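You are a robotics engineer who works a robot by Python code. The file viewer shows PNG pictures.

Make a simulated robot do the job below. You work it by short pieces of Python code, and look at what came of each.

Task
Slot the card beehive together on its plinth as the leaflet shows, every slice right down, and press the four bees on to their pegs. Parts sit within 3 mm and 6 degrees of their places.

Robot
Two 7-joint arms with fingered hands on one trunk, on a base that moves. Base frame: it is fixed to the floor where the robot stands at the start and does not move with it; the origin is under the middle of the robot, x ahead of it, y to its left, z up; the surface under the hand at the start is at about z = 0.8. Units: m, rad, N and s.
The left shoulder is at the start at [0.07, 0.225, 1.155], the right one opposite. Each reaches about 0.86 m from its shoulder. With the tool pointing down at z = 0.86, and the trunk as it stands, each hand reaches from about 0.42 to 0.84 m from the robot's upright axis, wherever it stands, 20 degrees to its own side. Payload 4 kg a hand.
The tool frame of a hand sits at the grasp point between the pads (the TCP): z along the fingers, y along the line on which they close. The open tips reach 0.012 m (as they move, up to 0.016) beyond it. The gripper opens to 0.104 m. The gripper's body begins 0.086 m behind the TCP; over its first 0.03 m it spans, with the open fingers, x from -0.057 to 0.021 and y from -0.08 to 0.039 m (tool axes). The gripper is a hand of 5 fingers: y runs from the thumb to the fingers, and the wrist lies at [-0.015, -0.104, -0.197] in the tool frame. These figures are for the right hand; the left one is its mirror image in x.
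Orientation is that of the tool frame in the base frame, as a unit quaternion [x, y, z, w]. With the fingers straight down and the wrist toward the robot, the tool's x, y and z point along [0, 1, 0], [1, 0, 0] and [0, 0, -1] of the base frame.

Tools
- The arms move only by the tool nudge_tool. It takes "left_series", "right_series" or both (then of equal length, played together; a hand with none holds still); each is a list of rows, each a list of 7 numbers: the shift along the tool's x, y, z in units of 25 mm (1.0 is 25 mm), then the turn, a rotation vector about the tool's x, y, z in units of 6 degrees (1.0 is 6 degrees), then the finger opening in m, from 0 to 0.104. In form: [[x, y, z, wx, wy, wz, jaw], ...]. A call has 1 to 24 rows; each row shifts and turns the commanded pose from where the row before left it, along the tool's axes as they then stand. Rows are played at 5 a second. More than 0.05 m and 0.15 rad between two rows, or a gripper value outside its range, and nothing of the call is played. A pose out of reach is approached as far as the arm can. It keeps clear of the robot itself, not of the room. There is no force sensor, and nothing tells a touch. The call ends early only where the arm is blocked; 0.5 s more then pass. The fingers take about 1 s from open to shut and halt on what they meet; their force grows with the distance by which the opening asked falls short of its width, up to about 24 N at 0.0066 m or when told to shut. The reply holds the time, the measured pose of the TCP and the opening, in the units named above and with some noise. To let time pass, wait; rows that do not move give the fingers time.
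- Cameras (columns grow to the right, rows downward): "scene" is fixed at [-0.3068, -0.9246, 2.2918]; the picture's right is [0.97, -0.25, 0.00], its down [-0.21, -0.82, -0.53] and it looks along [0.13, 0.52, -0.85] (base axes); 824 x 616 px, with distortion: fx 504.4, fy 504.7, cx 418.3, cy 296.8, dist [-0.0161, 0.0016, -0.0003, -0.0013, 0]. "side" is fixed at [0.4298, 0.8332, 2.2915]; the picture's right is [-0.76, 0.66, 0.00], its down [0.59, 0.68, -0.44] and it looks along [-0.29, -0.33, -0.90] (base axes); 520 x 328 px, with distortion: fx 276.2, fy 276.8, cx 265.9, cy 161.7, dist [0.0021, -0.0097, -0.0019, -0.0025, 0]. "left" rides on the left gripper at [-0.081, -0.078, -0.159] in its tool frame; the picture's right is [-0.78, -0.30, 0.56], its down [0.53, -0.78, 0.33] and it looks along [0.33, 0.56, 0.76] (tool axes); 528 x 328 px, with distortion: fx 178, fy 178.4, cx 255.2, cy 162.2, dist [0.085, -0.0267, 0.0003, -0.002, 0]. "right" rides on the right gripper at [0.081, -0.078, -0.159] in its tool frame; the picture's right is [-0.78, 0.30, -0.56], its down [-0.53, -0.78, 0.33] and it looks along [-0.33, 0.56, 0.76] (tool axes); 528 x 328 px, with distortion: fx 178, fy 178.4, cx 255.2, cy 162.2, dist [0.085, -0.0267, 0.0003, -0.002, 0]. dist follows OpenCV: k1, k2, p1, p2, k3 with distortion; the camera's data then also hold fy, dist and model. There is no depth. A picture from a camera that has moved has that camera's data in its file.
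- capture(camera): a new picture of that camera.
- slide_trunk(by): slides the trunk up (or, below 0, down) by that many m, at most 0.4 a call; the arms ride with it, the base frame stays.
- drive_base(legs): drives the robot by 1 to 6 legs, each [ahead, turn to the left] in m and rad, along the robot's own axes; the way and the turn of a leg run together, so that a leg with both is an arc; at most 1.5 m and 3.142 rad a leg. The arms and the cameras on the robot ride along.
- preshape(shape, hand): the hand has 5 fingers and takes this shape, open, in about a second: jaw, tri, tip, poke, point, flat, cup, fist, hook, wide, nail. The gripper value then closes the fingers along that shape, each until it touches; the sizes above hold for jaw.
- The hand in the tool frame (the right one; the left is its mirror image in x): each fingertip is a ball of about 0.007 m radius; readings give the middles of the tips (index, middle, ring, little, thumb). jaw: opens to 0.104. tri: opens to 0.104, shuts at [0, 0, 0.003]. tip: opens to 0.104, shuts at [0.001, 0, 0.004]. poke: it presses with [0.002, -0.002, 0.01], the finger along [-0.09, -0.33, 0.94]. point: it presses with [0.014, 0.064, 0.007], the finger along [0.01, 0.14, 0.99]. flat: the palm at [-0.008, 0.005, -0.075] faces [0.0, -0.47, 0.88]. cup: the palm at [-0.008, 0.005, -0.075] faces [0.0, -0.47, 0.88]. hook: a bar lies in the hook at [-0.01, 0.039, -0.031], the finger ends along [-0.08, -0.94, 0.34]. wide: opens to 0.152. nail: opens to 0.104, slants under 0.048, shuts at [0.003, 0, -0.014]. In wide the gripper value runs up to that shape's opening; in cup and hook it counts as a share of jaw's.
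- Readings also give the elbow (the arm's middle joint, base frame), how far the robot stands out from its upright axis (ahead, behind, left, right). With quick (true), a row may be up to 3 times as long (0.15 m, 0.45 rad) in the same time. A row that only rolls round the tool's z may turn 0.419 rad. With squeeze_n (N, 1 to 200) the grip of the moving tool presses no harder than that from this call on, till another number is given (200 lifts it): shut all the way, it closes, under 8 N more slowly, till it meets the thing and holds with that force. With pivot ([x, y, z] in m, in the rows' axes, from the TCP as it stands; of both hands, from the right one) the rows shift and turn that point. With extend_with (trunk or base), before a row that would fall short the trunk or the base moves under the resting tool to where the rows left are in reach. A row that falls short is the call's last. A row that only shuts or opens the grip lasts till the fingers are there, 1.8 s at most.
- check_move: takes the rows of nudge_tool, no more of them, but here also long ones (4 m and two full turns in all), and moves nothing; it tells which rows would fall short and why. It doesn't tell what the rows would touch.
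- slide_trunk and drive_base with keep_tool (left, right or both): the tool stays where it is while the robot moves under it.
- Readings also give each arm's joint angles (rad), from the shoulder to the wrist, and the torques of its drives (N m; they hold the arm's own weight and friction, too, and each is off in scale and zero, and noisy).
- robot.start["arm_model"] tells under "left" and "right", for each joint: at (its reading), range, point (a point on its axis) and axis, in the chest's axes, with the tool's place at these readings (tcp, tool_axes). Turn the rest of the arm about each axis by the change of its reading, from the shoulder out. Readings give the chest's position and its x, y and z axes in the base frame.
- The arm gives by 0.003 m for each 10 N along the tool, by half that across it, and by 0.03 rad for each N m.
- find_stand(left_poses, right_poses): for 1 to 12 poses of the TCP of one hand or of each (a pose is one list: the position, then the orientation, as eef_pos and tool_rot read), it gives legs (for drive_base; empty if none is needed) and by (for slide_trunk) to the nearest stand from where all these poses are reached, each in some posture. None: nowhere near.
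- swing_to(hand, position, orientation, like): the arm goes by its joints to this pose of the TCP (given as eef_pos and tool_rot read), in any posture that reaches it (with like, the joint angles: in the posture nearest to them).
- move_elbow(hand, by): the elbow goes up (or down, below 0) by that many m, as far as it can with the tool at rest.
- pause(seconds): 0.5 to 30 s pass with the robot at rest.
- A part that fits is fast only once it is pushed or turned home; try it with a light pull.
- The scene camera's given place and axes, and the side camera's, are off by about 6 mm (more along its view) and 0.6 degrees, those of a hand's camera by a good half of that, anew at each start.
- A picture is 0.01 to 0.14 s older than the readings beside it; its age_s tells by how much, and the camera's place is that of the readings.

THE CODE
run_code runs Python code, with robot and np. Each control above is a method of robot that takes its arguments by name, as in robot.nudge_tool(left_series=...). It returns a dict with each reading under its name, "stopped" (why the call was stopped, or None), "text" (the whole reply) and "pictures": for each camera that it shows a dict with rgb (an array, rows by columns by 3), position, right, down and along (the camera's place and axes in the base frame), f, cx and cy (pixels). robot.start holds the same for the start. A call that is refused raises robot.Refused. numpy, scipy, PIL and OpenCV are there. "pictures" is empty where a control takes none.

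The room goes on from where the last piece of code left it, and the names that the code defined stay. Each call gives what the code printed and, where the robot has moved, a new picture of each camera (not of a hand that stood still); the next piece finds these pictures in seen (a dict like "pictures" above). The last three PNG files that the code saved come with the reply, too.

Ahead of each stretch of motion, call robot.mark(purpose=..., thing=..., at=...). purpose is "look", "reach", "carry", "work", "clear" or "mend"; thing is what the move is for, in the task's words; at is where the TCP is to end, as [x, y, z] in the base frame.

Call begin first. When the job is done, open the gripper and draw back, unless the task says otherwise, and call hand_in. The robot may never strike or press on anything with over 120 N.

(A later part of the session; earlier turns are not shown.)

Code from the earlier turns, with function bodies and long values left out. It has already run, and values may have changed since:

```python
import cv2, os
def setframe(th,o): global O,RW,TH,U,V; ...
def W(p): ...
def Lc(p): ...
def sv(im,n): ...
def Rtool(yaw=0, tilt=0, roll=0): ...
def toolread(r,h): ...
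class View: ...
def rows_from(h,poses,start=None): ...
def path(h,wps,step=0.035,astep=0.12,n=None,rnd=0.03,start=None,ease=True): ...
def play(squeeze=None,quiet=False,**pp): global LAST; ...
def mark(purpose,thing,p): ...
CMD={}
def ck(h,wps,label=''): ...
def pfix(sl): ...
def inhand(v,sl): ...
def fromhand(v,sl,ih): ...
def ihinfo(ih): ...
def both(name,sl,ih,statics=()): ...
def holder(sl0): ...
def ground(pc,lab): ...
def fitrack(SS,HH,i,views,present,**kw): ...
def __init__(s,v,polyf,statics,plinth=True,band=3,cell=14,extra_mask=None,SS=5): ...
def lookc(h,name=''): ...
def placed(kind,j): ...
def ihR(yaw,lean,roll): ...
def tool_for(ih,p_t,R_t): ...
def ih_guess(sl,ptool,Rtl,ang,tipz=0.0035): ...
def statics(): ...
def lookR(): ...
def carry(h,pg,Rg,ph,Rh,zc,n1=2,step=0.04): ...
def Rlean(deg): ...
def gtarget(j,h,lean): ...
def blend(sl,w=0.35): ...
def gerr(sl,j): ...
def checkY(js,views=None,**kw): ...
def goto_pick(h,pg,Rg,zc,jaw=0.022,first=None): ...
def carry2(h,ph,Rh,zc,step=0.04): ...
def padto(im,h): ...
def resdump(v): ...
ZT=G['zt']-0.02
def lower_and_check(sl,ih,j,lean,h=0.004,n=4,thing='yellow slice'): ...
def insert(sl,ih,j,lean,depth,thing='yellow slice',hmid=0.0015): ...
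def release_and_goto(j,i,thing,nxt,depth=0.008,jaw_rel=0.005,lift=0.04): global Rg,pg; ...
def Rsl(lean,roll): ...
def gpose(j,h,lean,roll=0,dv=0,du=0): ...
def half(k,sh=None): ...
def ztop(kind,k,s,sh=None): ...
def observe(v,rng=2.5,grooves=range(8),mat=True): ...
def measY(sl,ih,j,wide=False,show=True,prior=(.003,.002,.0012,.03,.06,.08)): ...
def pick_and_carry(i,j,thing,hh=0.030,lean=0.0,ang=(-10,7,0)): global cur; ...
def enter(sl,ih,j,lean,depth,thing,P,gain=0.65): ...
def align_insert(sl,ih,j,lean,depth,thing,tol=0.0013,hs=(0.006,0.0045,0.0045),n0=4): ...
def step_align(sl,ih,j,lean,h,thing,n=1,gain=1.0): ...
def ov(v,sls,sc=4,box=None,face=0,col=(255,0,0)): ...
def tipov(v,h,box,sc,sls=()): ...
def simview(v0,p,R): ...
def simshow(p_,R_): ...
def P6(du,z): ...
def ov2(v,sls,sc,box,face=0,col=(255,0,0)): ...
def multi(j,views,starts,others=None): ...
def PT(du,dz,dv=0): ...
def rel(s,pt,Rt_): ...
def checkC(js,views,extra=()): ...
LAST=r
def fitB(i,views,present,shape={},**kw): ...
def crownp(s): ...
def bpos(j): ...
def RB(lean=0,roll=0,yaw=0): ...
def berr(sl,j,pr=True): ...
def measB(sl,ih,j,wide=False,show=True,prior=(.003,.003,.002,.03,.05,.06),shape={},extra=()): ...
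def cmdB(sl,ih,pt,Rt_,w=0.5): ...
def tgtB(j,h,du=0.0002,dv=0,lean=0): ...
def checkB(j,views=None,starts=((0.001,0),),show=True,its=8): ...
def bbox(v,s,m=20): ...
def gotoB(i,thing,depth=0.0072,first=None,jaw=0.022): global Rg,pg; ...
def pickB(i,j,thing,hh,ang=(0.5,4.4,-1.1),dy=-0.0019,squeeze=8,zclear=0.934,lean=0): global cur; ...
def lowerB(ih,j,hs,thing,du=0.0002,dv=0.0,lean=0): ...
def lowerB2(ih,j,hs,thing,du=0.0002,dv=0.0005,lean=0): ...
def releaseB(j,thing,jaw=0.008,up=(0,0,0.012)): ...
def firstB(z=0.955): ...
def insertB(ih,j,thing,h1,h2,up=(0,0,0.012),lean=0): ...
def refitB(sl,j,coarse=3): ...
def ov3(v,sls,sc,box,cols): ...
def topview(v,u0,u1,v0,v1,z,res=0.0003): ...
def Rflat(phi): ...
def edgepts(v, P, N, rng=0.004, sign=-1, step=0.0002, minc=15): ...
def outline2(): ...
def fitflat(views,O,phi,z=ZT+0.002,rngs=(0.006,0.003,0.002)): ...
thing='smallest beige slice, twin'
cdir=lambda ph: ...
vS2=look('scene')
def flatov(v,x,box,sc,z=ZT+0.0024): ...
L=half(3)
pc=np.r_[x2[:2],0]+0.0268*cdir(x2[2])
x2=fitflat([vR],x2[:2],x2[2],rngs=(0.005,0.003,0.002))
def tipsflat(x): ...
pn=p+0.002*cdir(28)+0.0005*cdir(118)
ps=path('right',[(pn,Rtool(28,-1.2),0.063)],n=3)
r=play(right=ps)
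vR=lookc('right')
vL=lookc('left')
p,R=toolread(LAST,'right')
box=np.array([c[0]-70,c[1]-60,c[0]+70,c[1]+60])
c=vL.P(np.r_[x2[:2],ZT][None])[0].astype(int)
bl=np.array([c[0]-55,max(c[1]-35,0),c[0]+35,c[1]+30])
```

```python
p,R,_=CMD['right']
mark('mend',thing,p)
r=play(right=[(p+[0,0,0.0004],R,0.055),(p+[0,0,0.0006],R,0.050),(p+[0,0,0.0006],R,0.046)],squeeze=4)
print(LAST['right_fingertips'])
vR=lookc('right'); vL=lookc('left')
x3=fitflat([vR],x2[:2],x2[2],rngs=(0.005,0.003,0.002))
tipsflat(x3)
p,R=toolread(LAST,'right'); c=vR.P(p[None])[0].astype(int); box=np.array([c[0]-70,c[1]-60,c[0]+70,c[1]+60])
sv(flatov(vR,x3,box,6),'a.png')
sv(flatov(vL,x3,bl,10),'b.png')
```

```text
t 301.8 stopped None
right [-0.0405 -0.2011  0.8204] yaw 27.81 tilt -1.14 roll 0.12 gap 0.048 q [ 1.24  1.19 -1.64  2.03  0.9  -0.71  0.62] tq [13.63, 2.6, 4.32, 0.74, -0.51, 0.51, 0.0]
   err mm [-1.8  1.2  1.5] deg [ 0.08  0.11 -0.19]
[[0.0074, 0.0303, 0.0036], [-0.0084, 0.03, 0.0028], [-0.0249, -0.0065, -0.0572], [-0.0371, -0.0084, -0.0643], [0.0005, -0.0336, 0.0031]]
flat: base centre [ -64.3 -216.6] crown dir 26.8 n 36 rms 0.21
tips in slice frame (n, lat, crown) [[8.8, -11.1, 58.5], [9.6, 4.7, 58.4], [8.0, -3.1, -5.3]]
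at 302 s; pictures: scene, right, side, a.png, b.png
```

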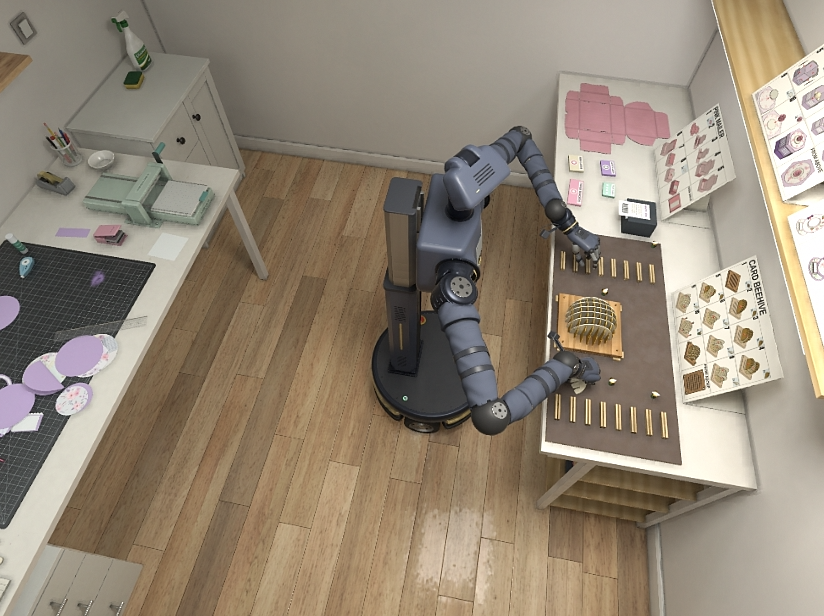

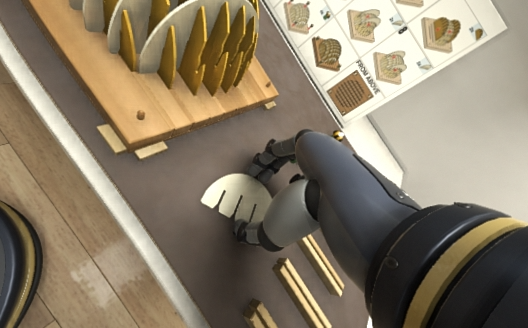

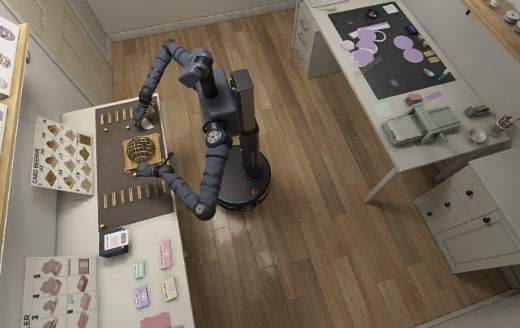

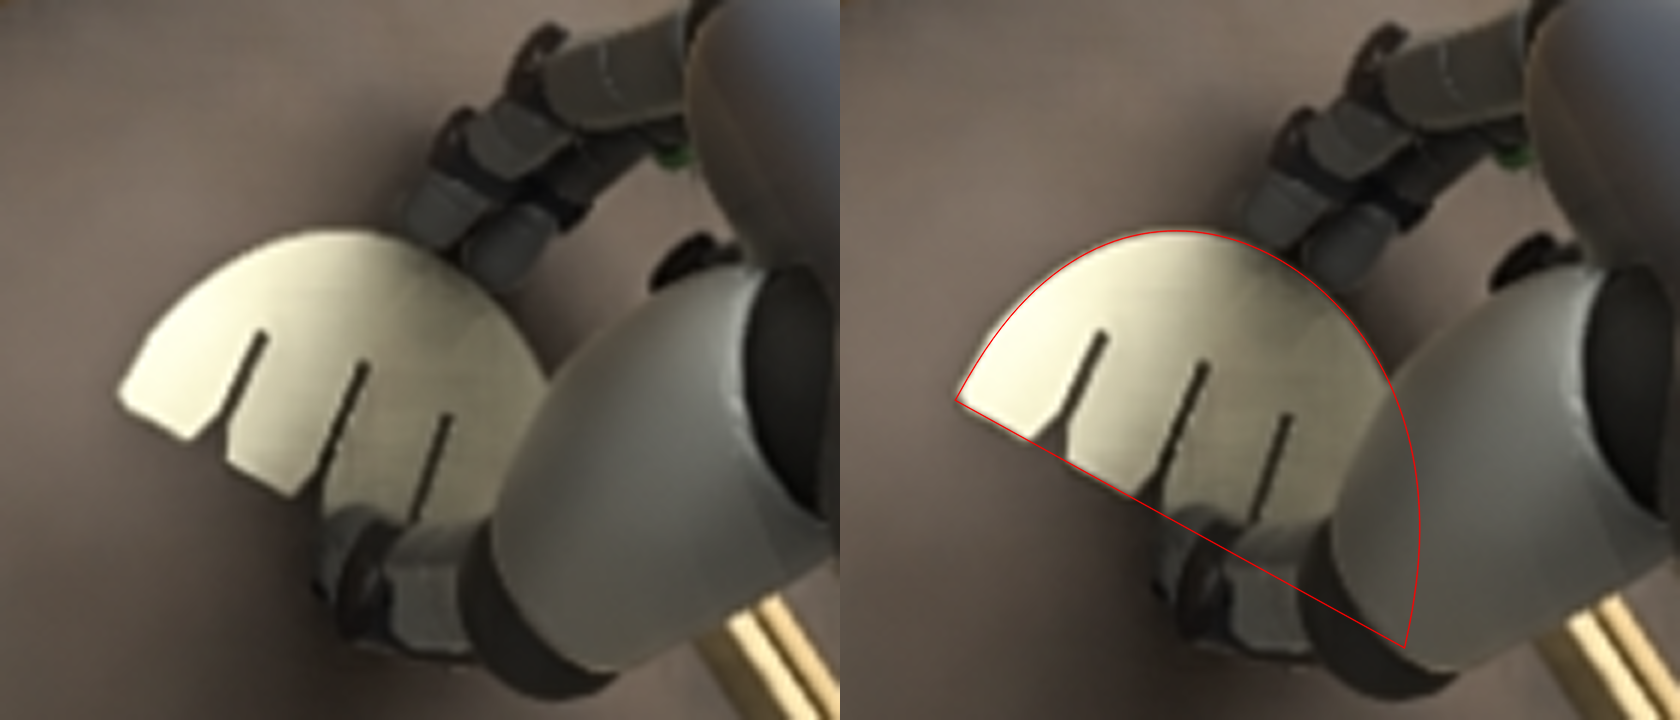

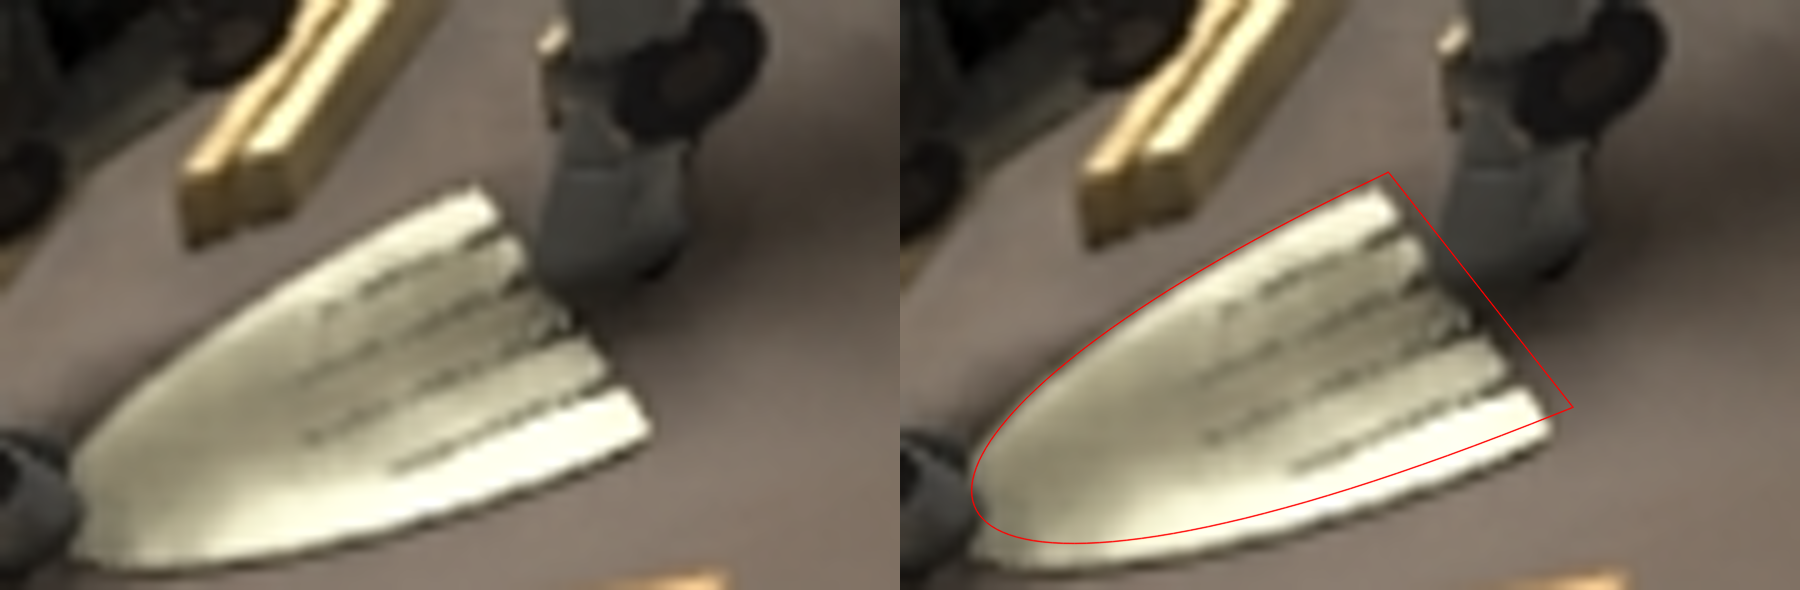

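```python
p,R,_=CMD['right']
pn=np.array([-0.050,-0.200,0.8186])
mark('mend',thing,pn)
ps=path('right',[(pn,Rtool(88,-0.3),0.046)],astep=0.11)
for q in ps[::3]: print(np.round(q[0],4), round(np.degrees(np.arctan2(q[1][1,1],q[1][0,1])),1), q[2])
r=play(right=ps)
print(LAST['right_fingertips'])
vR=lookc('right'); vL=lookc('left')
p,R=toolread(LAST,'right'); c=vR.P(p[None])[0].astype(int); box=np.array([c[0]-70,c[1]-60,c[0]+70,c[1]+60])
g=p-0.028*cdir(87)+0.003*cdir(-3)
x4=fitflat([vR],g[:2],87,rngs=(0.008,0.005,0.003,0.002))
tipsflat(x4)
sv(flatov(vR,x4,box,6),'a.png')
```

```text
[-0.0394 -0.2021  0.8189] 31.5 0.046
[-0.0425 -0.2015  0.8188] 48.2 0.046
[-0.0456 -0.2009  0.8187] 64.9 0.046
[-0.0488 -0.2002  0.8186] 81.5 0.046
t 304.7 stopped None
right [-0.0497 -0.199   0.8203] yaw 88.12 tilt -0.08 roll -0.33 gap 0.0468 q [ 1.27  1.06 -1.59  1.66  2.01 -0.97 -1.18] tq [17.63, 2.89, 3.74, -0.17, -0.17, 0.33, -0.21]
   err mm [0.3 1.  1.7] deg [-0.23 -0.33  0.12]
[[0.0074, 0.0303, 0.0036], [-0.0091, 0.0298, 0.0039], [-0.0249, -0.008, -0.0546], [-0.0371, -0.008, -0.0612], [0.0011, -0.0315, 0.0028]]
flat: base centre [ -48.5 -230.1] crown dir 102.6 n 22 rms 0.21
tips in slice frame (n, lat, crown) [[8.1, 6.1, 61.8], [7.9, 21.9, 57.2], [8.8, -3.3, 0.4]]
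at 305 s; pictures: scene, right, side, a.png
```

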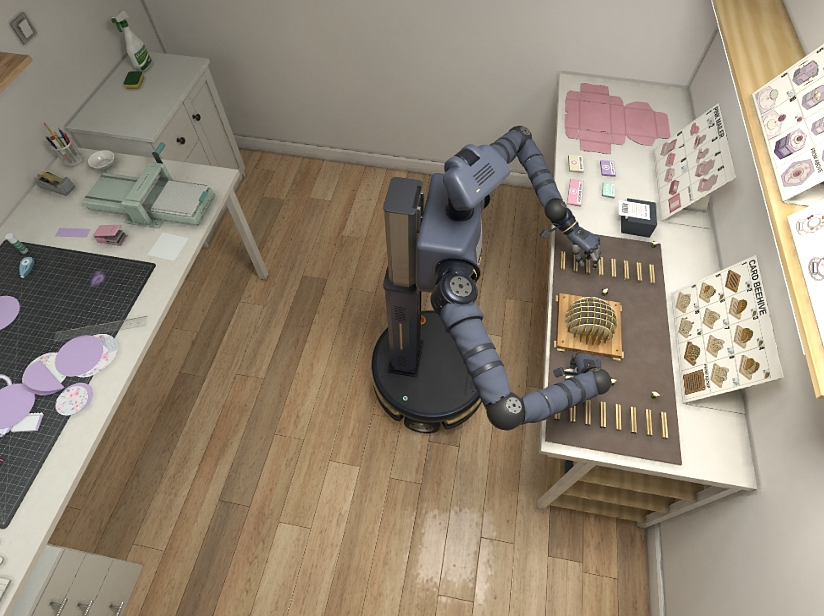

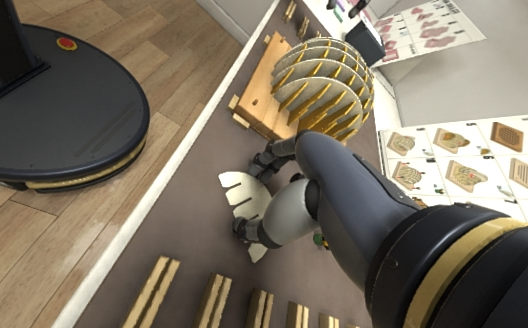

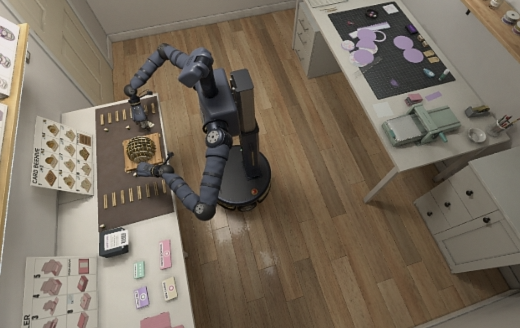

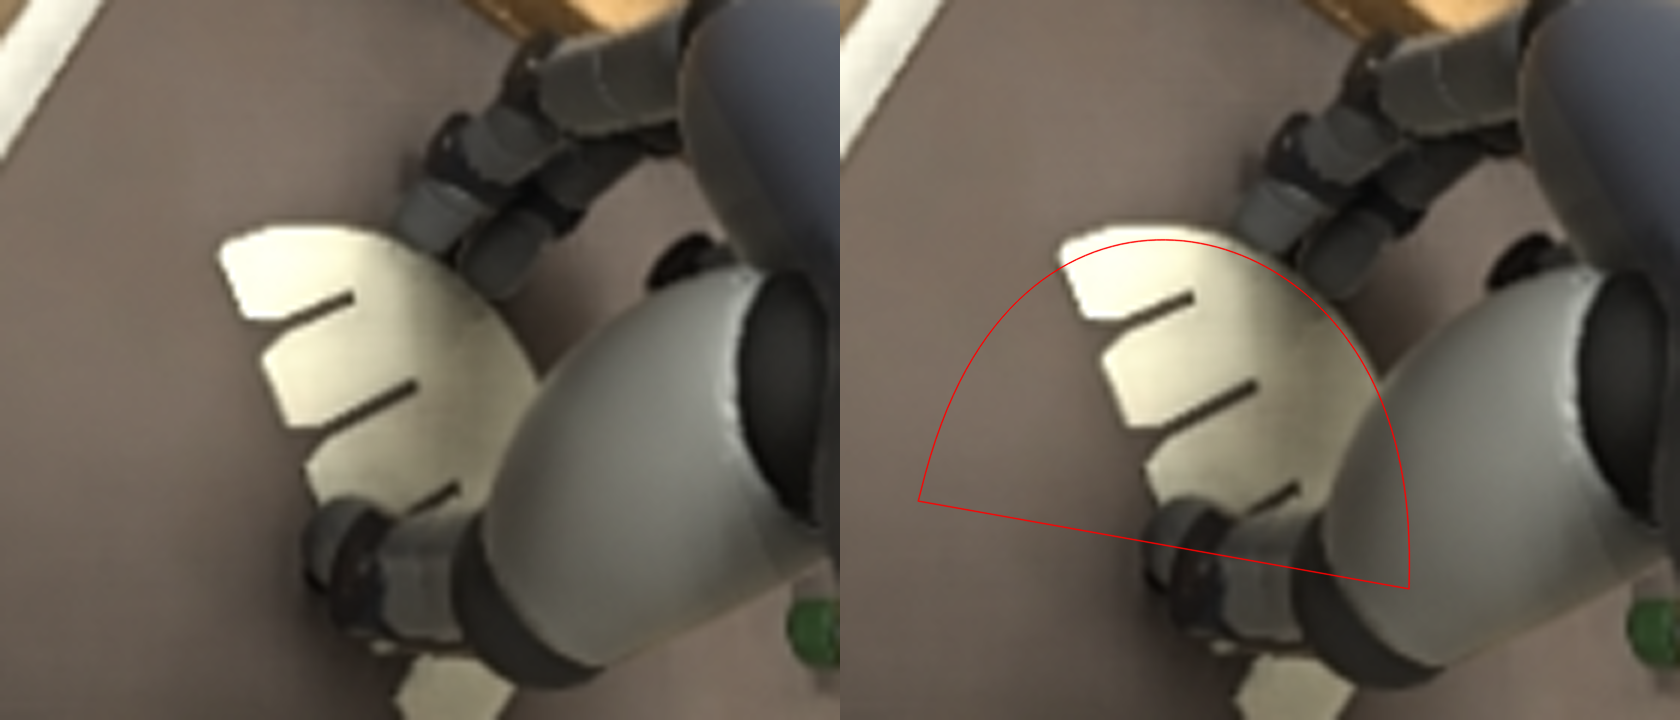

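```python
box=np.array([c[0]-70,c[1]-60,c[0]+70,c[1]+80])
cor=vR.plane(np.array([[box[0]+218/6,box[1]+250/6],[box[0]+400/6,box[1]+700/6]]),ZT+0.0024); print(cor)
d=cor[1]-cor[0]; ph=np.degrees(np.arctan2(d[1],d[0]))+90; O=cor[0]+0.0469*d/np.linalg.norm(d); print(ph,O)
x4=fitflat([vR],O[:2],ph,rngs=(0.004,0.003,0.002))
tipsflat(x4)
sv(flatov(vR,x4,box,6),'a.png')
sv(flatov(vL,x4,bl+[-10,0,10,10],8),'b.png')
```

```text
[[-0.0904 -0.1947  0.811 ]
 [-0.0316 -0.2485  0.811 ]]
47.48861156171825 [-0.0558 -0.2264  0.811 ]
flat: base centre [ -56.4 -225.5] crown dir 48.4 n 19 rms 0.16
tips in slice frame (n, lat, crown) [[-802.9, 203.6, 512.9], [-803.1, 216.6, 523.1], [-802.2, 248.0, 469.4]]
at 305 s; pictures: a.png, b.png
```

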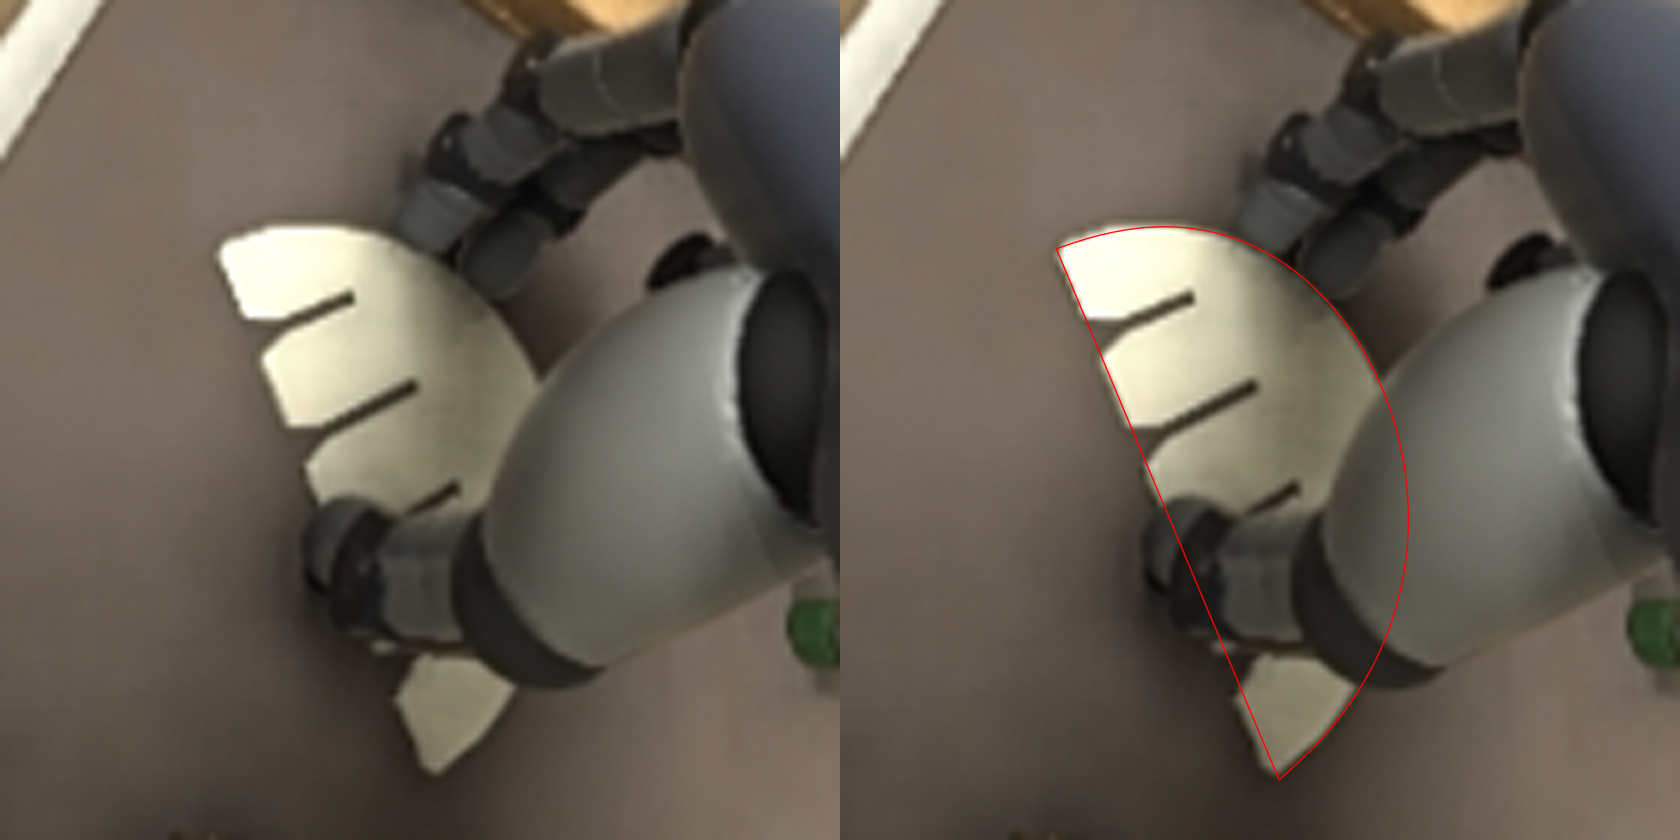

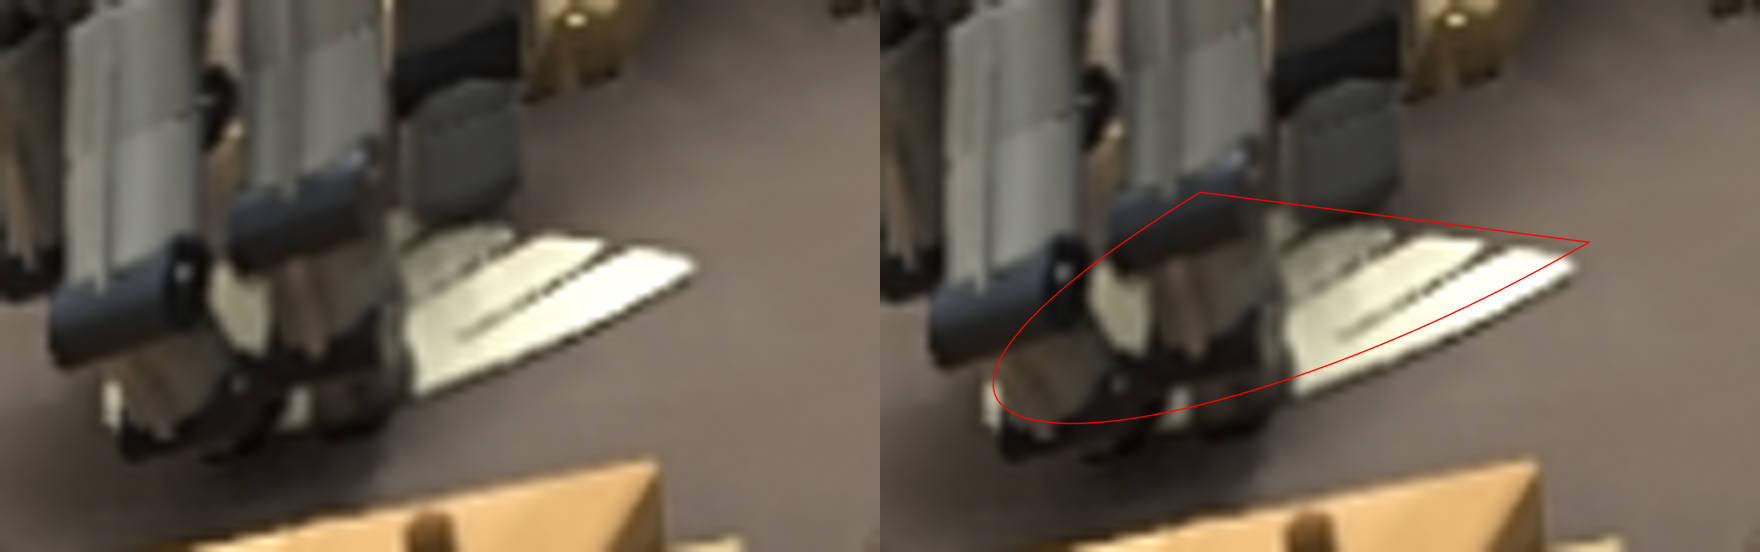

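```python
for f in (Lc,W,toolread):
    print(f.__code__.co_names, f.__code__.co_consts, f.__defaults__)
print(type(vR.obs), vR.obs if not isinstance(vR.obs,dict) else {k:(v if k!='rgb' else '') for k,v in vR.obs.items()})
print(vR.c, vR.r, vR.d, vR.cmd)
print(vS2.c, vS2.obs)
```

```text
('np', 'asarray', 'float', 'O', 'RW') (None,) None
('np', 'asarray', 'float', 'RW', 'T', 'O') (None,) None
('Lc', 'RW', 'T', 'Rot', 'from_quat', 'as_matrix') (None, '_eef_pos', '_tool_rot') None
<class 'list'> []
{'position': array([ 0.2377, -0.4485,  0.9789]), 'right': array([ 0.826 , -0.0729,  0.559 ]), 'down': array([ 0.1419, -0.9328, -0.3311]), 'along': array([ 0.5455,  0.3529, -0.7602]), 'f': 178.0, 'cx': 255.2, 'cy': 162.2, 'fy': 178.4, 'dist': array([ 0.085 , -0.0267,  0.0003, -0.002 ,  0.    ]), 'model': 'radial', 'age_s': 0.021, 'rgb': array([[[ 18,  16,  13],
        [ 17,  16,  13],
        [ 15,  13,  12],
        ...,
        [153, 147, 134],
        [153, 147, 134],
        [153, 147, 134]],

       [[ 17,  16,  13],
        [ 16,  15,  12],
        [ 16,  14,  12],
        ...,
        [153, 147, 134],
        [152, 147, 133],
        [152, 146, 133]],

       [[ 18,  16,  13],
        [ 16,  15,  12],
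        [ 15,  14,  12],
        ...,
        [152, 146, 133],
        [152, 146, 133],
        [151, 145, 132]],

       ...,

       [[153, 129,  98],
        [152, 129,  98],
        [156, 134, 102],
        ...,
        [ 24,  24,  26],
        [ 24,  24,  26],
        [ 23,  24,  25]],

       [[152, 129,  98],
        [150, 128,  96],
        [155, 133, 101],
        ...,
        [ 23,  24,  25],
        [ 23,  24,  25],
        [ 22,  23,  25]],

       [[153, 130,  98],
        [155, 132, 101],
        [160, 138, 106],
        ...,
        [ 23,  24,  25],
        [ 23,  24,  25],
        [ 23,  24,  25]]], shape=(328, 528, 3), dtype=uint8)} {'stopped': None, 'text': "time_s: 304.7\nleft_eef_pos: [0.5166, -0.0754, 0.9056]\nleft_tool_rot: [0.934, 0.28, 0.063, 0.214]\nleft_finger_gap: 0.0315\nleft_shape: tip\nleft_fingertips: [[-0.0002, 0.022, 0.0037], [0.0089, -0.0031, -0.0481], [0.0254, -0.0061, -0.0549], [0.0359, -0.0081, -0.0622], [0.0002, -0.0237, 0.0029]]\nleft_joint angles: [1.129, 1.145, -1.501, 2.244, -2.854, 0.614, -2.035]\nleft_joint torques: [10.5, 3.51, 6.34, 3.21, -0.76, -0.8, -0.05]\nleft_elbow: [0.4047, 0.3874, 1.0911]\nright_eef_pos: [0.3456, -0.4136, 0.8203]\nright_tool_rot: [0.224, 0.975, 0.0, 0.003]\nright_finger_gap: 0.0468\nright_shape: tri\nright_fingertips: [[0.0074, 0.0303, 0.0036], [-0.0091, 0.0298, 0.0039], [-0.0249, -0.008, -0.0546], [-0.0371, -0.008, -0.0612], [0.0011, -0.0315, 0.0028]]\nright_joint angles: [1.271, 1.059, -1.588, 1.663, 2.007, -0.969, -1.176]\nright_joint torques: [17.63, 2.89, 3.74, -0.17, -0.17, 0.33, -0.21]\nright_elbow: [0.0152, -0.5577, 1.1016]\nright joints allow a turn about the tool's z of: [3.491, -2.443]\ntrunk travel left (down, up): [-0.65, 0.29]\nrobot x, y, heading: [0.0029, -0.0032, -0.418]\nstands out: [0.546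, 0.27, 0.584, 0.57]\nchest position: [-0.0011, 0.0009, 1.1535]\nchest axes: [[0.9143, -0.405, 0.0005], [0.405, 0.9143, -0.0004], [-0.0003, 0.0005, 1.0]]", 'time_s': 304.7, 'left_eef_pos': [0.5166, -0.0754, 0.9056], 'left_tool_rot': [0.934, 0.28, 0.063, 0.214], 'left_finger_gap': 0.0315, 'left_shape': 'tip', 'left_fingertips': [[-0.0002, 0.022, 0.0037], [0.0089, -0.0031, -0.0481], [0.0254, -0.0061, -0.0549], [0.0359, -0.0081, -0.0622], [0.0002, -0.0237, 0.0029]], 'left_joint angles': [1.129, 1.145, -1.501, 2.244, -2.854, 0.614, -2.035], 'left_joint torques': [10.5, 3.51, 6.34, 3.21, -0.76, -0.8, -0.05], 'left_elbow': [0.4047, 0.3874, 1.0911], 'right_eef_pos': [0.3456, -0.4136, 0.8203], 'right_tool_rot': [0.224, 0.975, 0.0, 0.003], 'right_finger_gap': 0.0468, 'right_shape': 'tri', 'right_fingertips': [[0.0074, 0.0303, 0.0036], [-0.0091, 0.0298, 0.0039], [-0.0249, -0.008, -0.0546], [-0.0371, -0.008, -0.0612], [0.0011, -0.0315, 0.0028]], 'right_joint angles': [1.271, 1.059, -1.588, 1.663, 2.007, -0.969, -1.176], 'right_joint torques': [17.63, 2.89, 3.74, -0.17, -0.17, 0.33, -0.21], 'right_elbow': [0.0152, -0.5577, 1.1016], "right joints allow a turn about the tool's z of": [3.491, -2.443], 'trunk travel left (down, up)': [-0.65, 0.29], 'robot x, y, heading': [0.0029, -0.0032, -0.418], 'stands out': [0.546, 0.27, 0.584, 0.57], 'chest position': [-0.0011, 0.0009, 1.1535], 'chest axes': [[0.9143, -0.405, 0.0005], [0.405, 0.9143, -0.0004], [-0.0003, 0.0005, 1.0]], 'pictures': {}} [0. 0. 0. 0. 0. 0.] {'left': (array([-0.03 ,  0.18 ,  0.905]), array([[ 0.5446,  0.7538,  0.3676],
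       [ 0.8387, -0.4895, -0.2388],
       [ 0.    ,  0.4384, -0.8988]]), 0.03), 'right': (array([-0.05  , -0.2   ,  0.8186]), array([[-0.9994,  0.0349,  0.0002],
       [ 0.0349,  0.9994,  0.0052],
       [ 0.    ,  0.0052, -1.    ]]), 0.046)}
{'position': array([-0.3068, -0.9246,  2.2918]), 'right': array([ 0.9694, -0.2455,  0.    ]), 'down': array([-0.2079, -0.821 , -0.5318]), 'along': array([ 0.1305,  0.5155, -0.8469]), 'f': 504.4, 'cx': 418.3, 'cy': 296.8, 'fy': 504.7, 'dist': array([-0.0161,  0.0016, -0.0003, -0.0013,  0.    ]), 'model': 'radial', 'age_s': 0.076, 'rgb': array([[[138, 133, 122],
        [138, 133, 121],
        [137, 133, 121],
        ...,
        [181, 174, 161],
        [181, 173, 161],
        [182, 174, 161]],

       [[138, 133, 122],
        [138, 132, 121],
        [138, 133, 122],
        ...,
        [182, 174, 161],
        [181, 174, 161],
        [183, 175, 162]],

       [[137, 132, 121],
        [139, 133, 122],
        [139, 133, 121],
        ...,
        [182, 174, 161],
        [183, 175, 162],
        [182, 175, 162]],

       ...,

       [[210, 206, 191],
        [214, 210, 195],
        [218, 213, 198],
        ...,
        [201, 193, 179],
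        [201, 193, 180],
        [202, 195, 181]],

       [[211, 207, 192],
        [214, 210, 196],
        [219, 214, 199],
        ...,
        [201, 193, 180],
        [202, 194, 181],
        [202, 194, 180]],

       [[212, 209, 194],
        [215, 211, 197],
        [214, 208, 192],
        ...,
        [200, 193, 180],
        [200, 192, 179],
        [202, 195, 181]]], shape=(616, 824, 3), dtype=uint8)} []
at 305 s; pictures: none, as the robot has not moved
```

```python
O=np.array(LAST['right_eef_pos'])-RW@p; print(repr(O), p)
print(toolread(LAST,'left')[0], toolread(LAST,'right')[0])
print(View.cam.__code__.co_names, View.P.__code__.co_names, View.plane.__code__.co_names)
x4=fitflat([vR],x4[:2],x4[2],rngs=(0.004,0.003,0.002))
tipsflat(x4)
O_SAVE=O.copy()
```

```text
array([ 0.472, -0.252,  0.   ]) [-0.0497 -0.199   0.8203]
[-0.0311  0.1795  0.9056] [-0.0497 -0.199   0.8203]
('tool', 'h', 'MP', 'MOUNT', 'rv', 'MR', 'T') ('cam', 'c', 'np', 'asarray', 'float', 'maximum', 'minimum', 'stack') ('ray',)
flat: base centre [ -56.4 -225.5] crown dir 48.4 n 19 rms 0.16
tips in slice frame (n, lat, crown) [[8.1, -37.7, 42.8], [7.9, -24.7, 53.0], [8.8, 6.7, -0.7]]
at 305 s; pictures: none, as the robot has not moved
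```

```python
def zoomtip(v,h,k,hw=16,sc=24,gain=2.2):
    p,R=toolread(v.r,h); T=np.array(v.r[h+'_fingertips'])[k]; q=p+R@T
    c=v.P(q[None])[0]; b=np.array([int(c[0])-hw,int(c[1])-hw,int(c[0])+hw,int(c[1])+hw])
    b[1]=max(b[1],0); b[3]=b[1]+2*hw
    im=cv2.resize(np.clip(v.rgb[b[1]:b[3],b[0]:b[2]].astype(float)*gain,0,255).astype(np.uint8),None,fx=sc,fy=sc,interpolation=cv2.INTER_LANCZOS4)
    px=lambda P:((v.P(np.atleast_2d(P))-b[:2]+0.5)*sc-0.5)
    d=q-v.cam()[0]; d/=np.linalg.norm(d); e1=np.cross(d,[0,0,1.]); e1/=np.linalg.norm(e1); e2=np.cross(d,e1)
    th=np.linspace(0,2*np.pi,40); cv2.polylines(im,[px(q+0.007*(np.cos(th)[:,None]*e1+np.sin(th)[:,None]*e2)).round().astype(np.int32)],True,(0,255,0),1,cv2.LINE_AA)
    for ax,col in zip(R.T,[(255,0,0),(0,255,0),(0,100,255)]):
        cv2.line(im,tuple(px(q)[0].round().astype(int)),tuple(px(q+0.007*ax)[0].round().astype(int)),col,2,cv2.LINE_AA)
    return im
sv(np.hstack([zoomtip(vR,'right',4),zoomtip(vR,'right',0)]),'a.png')
sv(np.hstack([zoomtip(vL,'left',4),zoomtip(vL,'left',0)]),'b.png')
sv(np.hstack([zoomtip(vL,'right',4),zoomtip(vL,'right',0)]),'c.png')
```

```text
at 305 s; pictures: a.png, b.png, c.png
```

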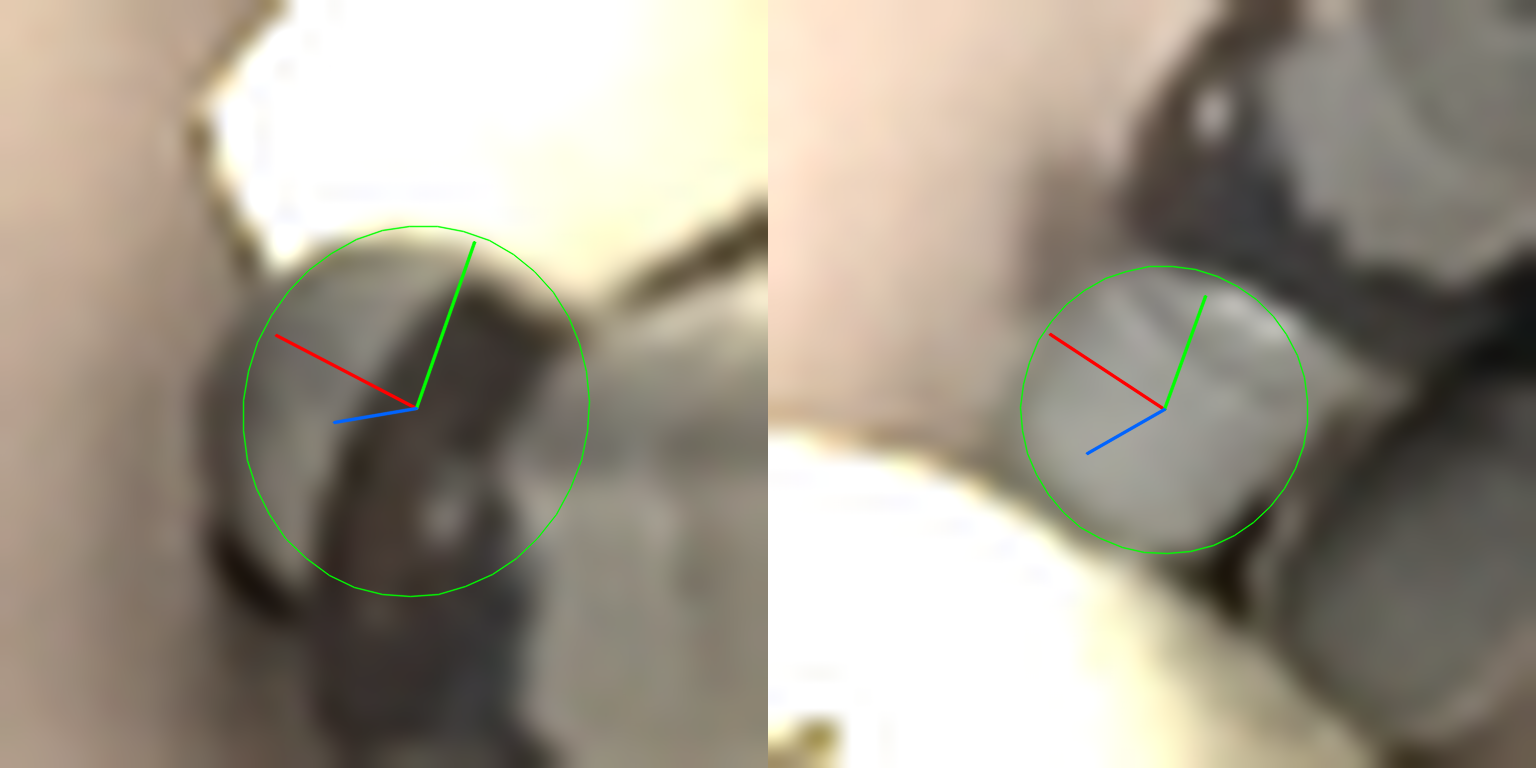

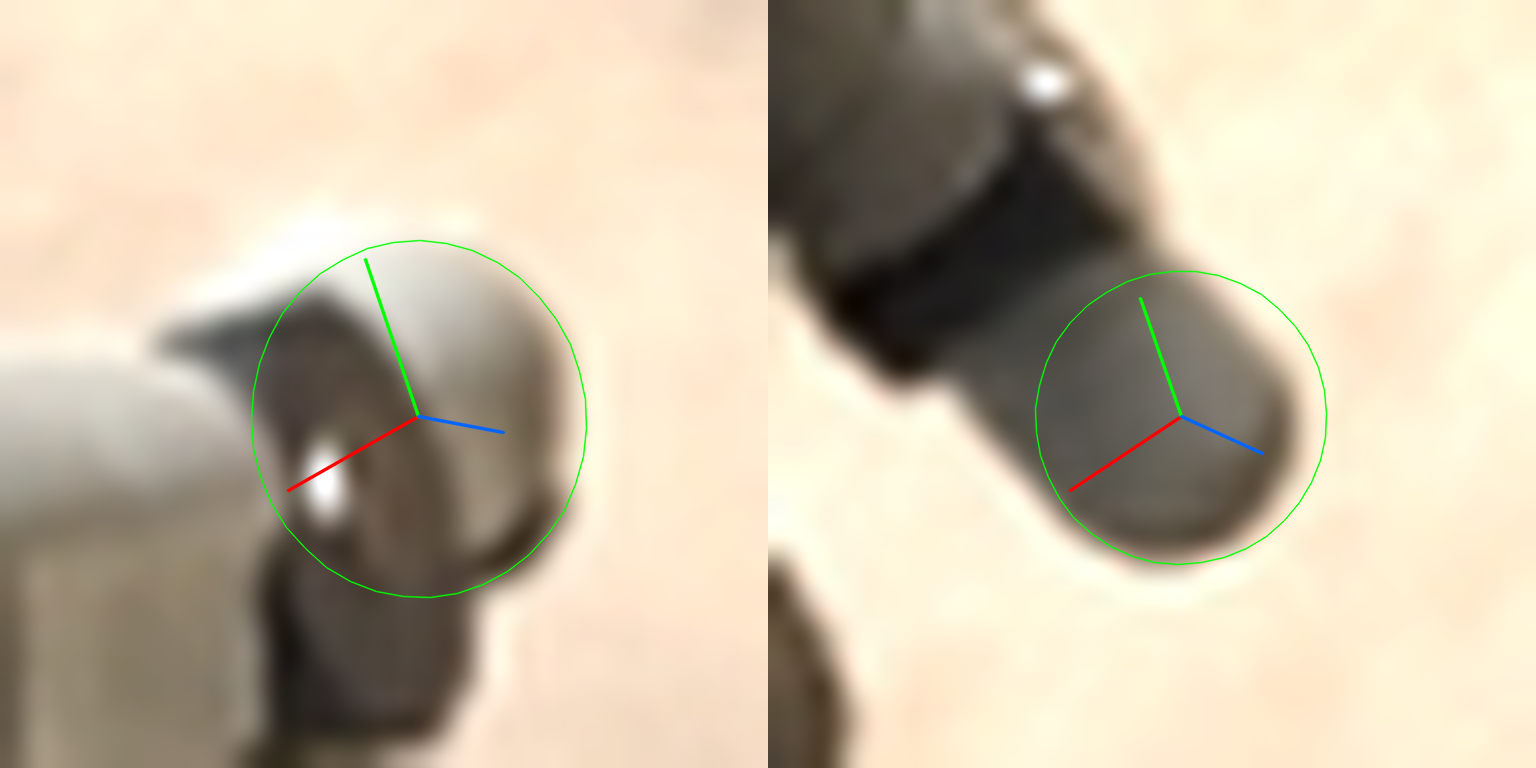

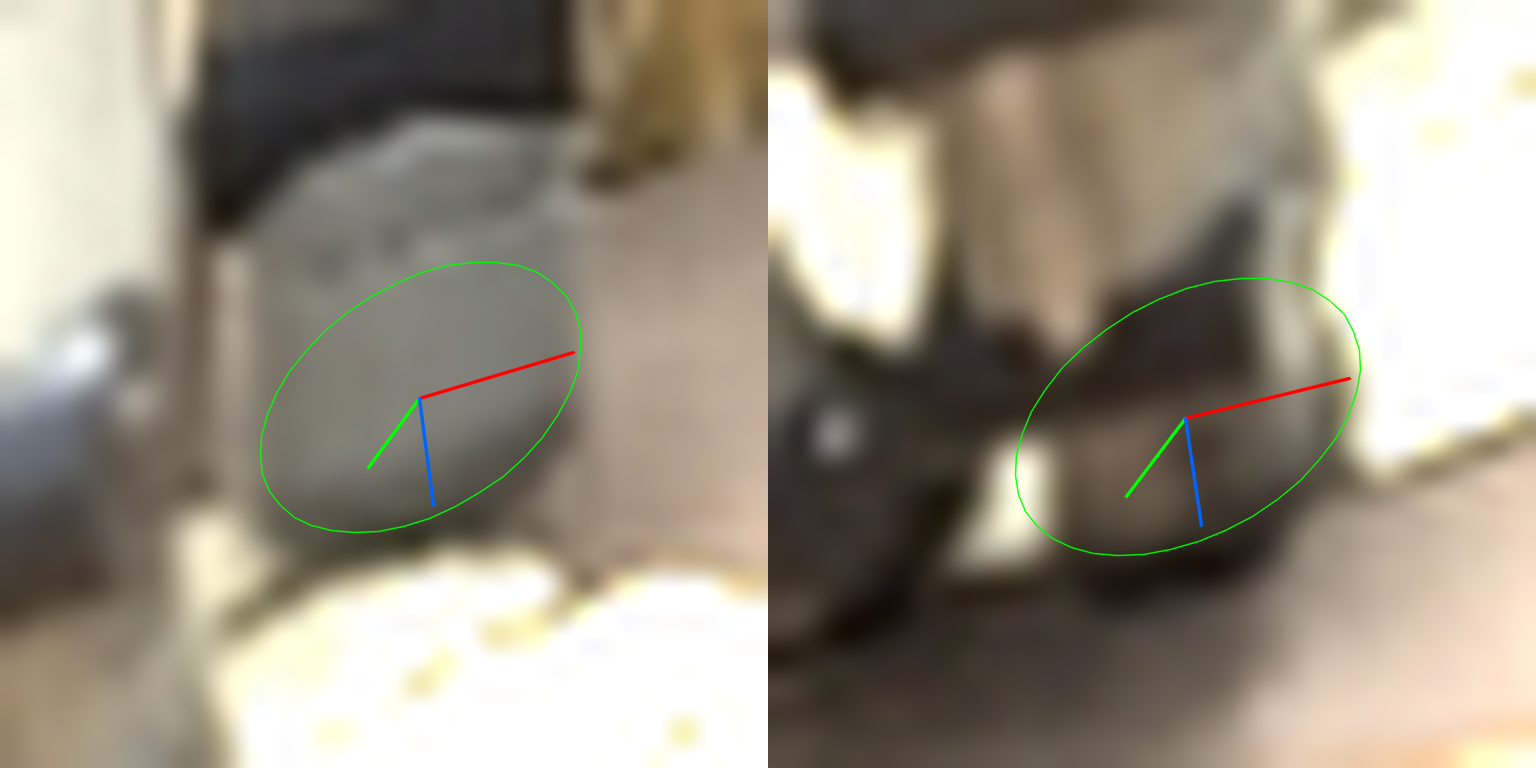

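```python
def gridtop(v,u0,u1,v0,v1,z,res=0.00025,st=0.02):
    # u to the right, v up
    us=np.arange(u0,u1,res); vs=np.arange(v1,v0,-res); U,V=np.meshgrid(us,vs)
    uv=v.P(np.c_[U.ravel(),V.ravel(),np.full(U.size,z)]).reshape(*U.shape,2).astype(np.float32)
    im=cv2.remap(v.rgb,uv[...,0],uv[...,1],cv2.INTER_CUBIC).copy()
    for a in np.arange(np.ceil(u0/st),u1/st)*st:
        x=int(round((a-u0)/res)); cv2.line(im,(x,0),(x,12),(0,255,255),1); cv2.putText(im,'%d'%round(a*1e3),(x-14,26),0,0.4,(0,255,255),1)
        for b in np.arange(np.ceil(v0/st),v1/st)*st: cv2.circle(im,(x,int(round((v1-b)/res))),1,(0,255,255),-1)
    for b in np.arange(np.ceil(v0/st),v1/st)*st:
        y=int(round((v1-b)/res)); cv2.putText(im,'%d'%round(b*1e3),(2,y+4),0,0.4,(0,255,255),1)
    return im
sv(np.hstack([gridtop(vR,-0.16,0.08,-0.32,-0.08,ZT+0.001,0.0003),gridtop(vR,-0.16,0.08,-0.32,-0.08,ZT+0.012,0.0003)]),'a.png')
```

```text
at 305 s; pictures: a.png
```

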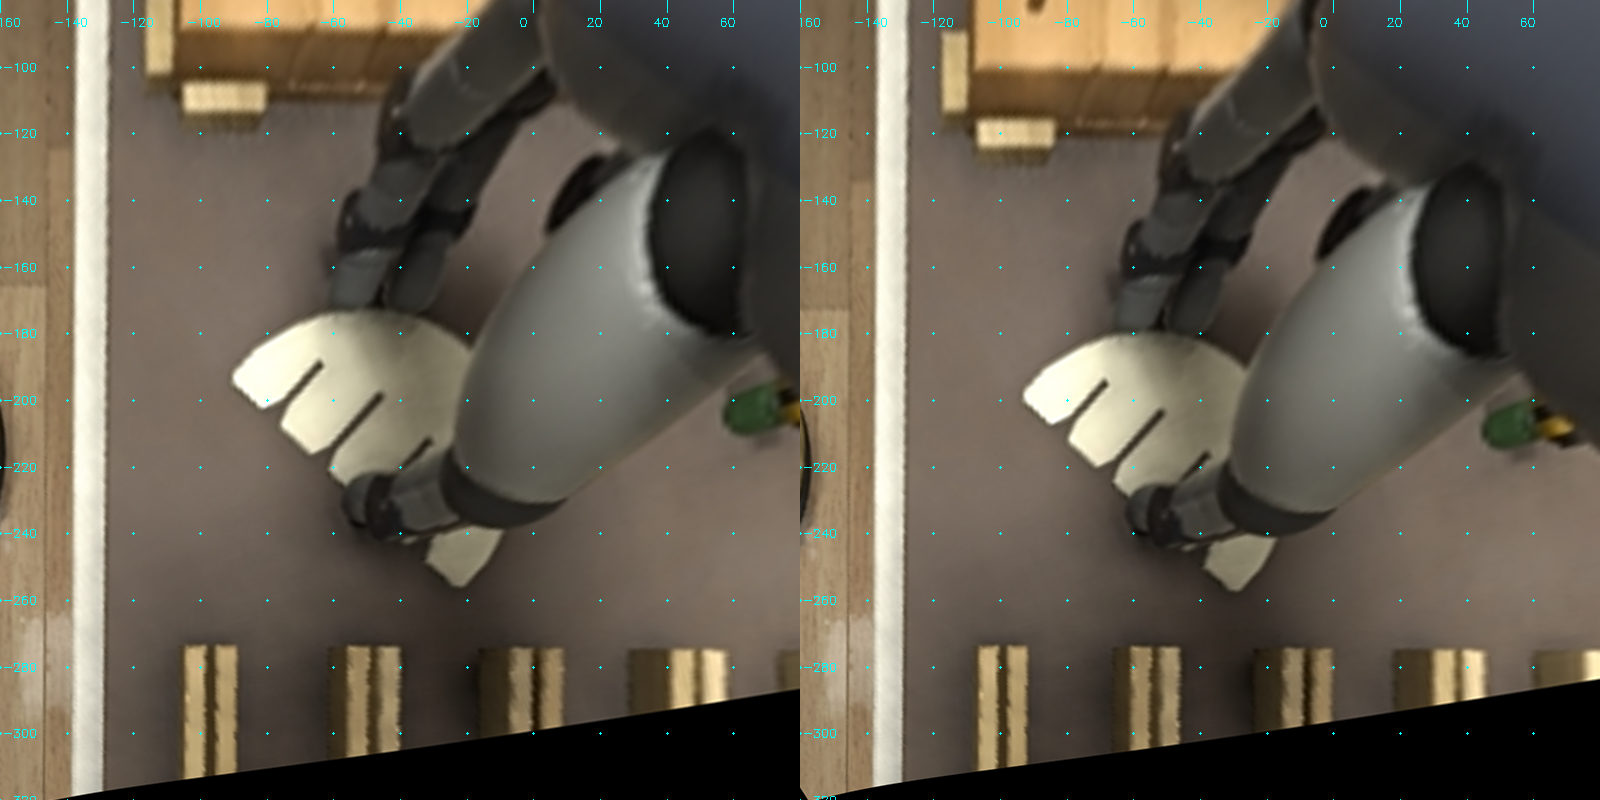

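```python
def SP(x,lat,cr,z):  # point given in the flat slice's frame
    q=np.r_[x[:2],0]+lat*cdir(x[2]-90)+cr*cdir(x[2]); q[2]=z; return q
p,R,_=CMD['right']
pH=SP(x4,0.0255,-0.0175,0.8275); print(pH)
mark('mend',thing,pH)
rows=[(p+[0,0,0.001],R,0.056),(p+[0,0,0.008],R,0.056)]
rows+=path('right',[(p+[0,-0.01,0.016],Rtool(80),0.04),(pH+[0,0,0.007],Rtool(50),0.006),(pH,Rtool(48),0.003)],step=0.014,rnd=0.004,start=rows[-1])
for q in rows: print(np.round(q[0],4), round(np.degrees(np.arctan2(q[1][1,1],q[1][0,1])),1), round(q[2],3))
```

```text
[-0.0489 -0.2555  0.8275]
[-0.05   -0.2     0.8196] 88.0 0.056
[-0.05   -0.2     0.8266] 88.0 0.056
[-0.05   -0.2054  0.8309] 83.7 0.047
[-0.0499 -0.2131  0.8346] 77.9 0.038
[-0.0497 -0.2219  0.8346] 72.2 0.031
[-0.0495 -0.2307  0.8346] 66.4 0.025
[-0.0493 -0.2394  0.8345] 60.6 0.018
[-0.0491 -0.2482  0.8345] 54.9 0.012
[-0.049  -0.2551  0.8328] 49.7 0.006
[-0.0489 -0.2555  0.8275] 48.0 0.003
at 305 s; pictures: none, as the robot has not moved
```

```python
r=play(right=rows)
print(LAST['right_fingertips'])
vR=lookc('right'); vL=lookc('left')
x5=fitflat([vR],x4[:2],x4[2],rngs=(0.005,0.003,0.002))
tipsflat(x5)
p,R=toolread(LAST,'right'); c=vR.P(p[None])[0].astype(int); box=np.array([c[0]-70,c[1]-60,c[0]+70,c[1]+60])
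sv(flatov(vR,x5,box,6),'a.png')
sv(flatov(vL,x5,bl+[-10,0,10,10],8),'b.png')
```

```text
t 307.5 stopped None
right [-0.0491 -0.2563  0.8277] yaw 48.08 tilt 0.13 roll -0.22 gap 0.0056 q [ 1.3   1.29 -1.66  1.88  1.6  -0.64 -0.35] tq [14.21, 2.38, 4.97, 1.05, 0.28, 0.61, 0.07]
   err mm [-0.1 -0.8  0.2] deg [-0.24 -0.08  0.08]
[[0.0079, 0.0096, 0.0042], [-0.0094, 0.0082, 0.0028], [-0.0248, -0.0064, -0.0568], [-0.0364, -0.0083, -0.0618], [-0.0001, -0.0082, 0.0025]]
flat: base centre [ -55.2 -224.8] crown dir 49.9 n 51 rms 0.47
tips in slice frame (n, lat, crown) [[14.8, 17.4, -10.4], [16.3, 34.6, -12.3], [16.6, 24.8, -28.4]]
at 308 s; pictures: scene, right, side, a.png, b.png
```

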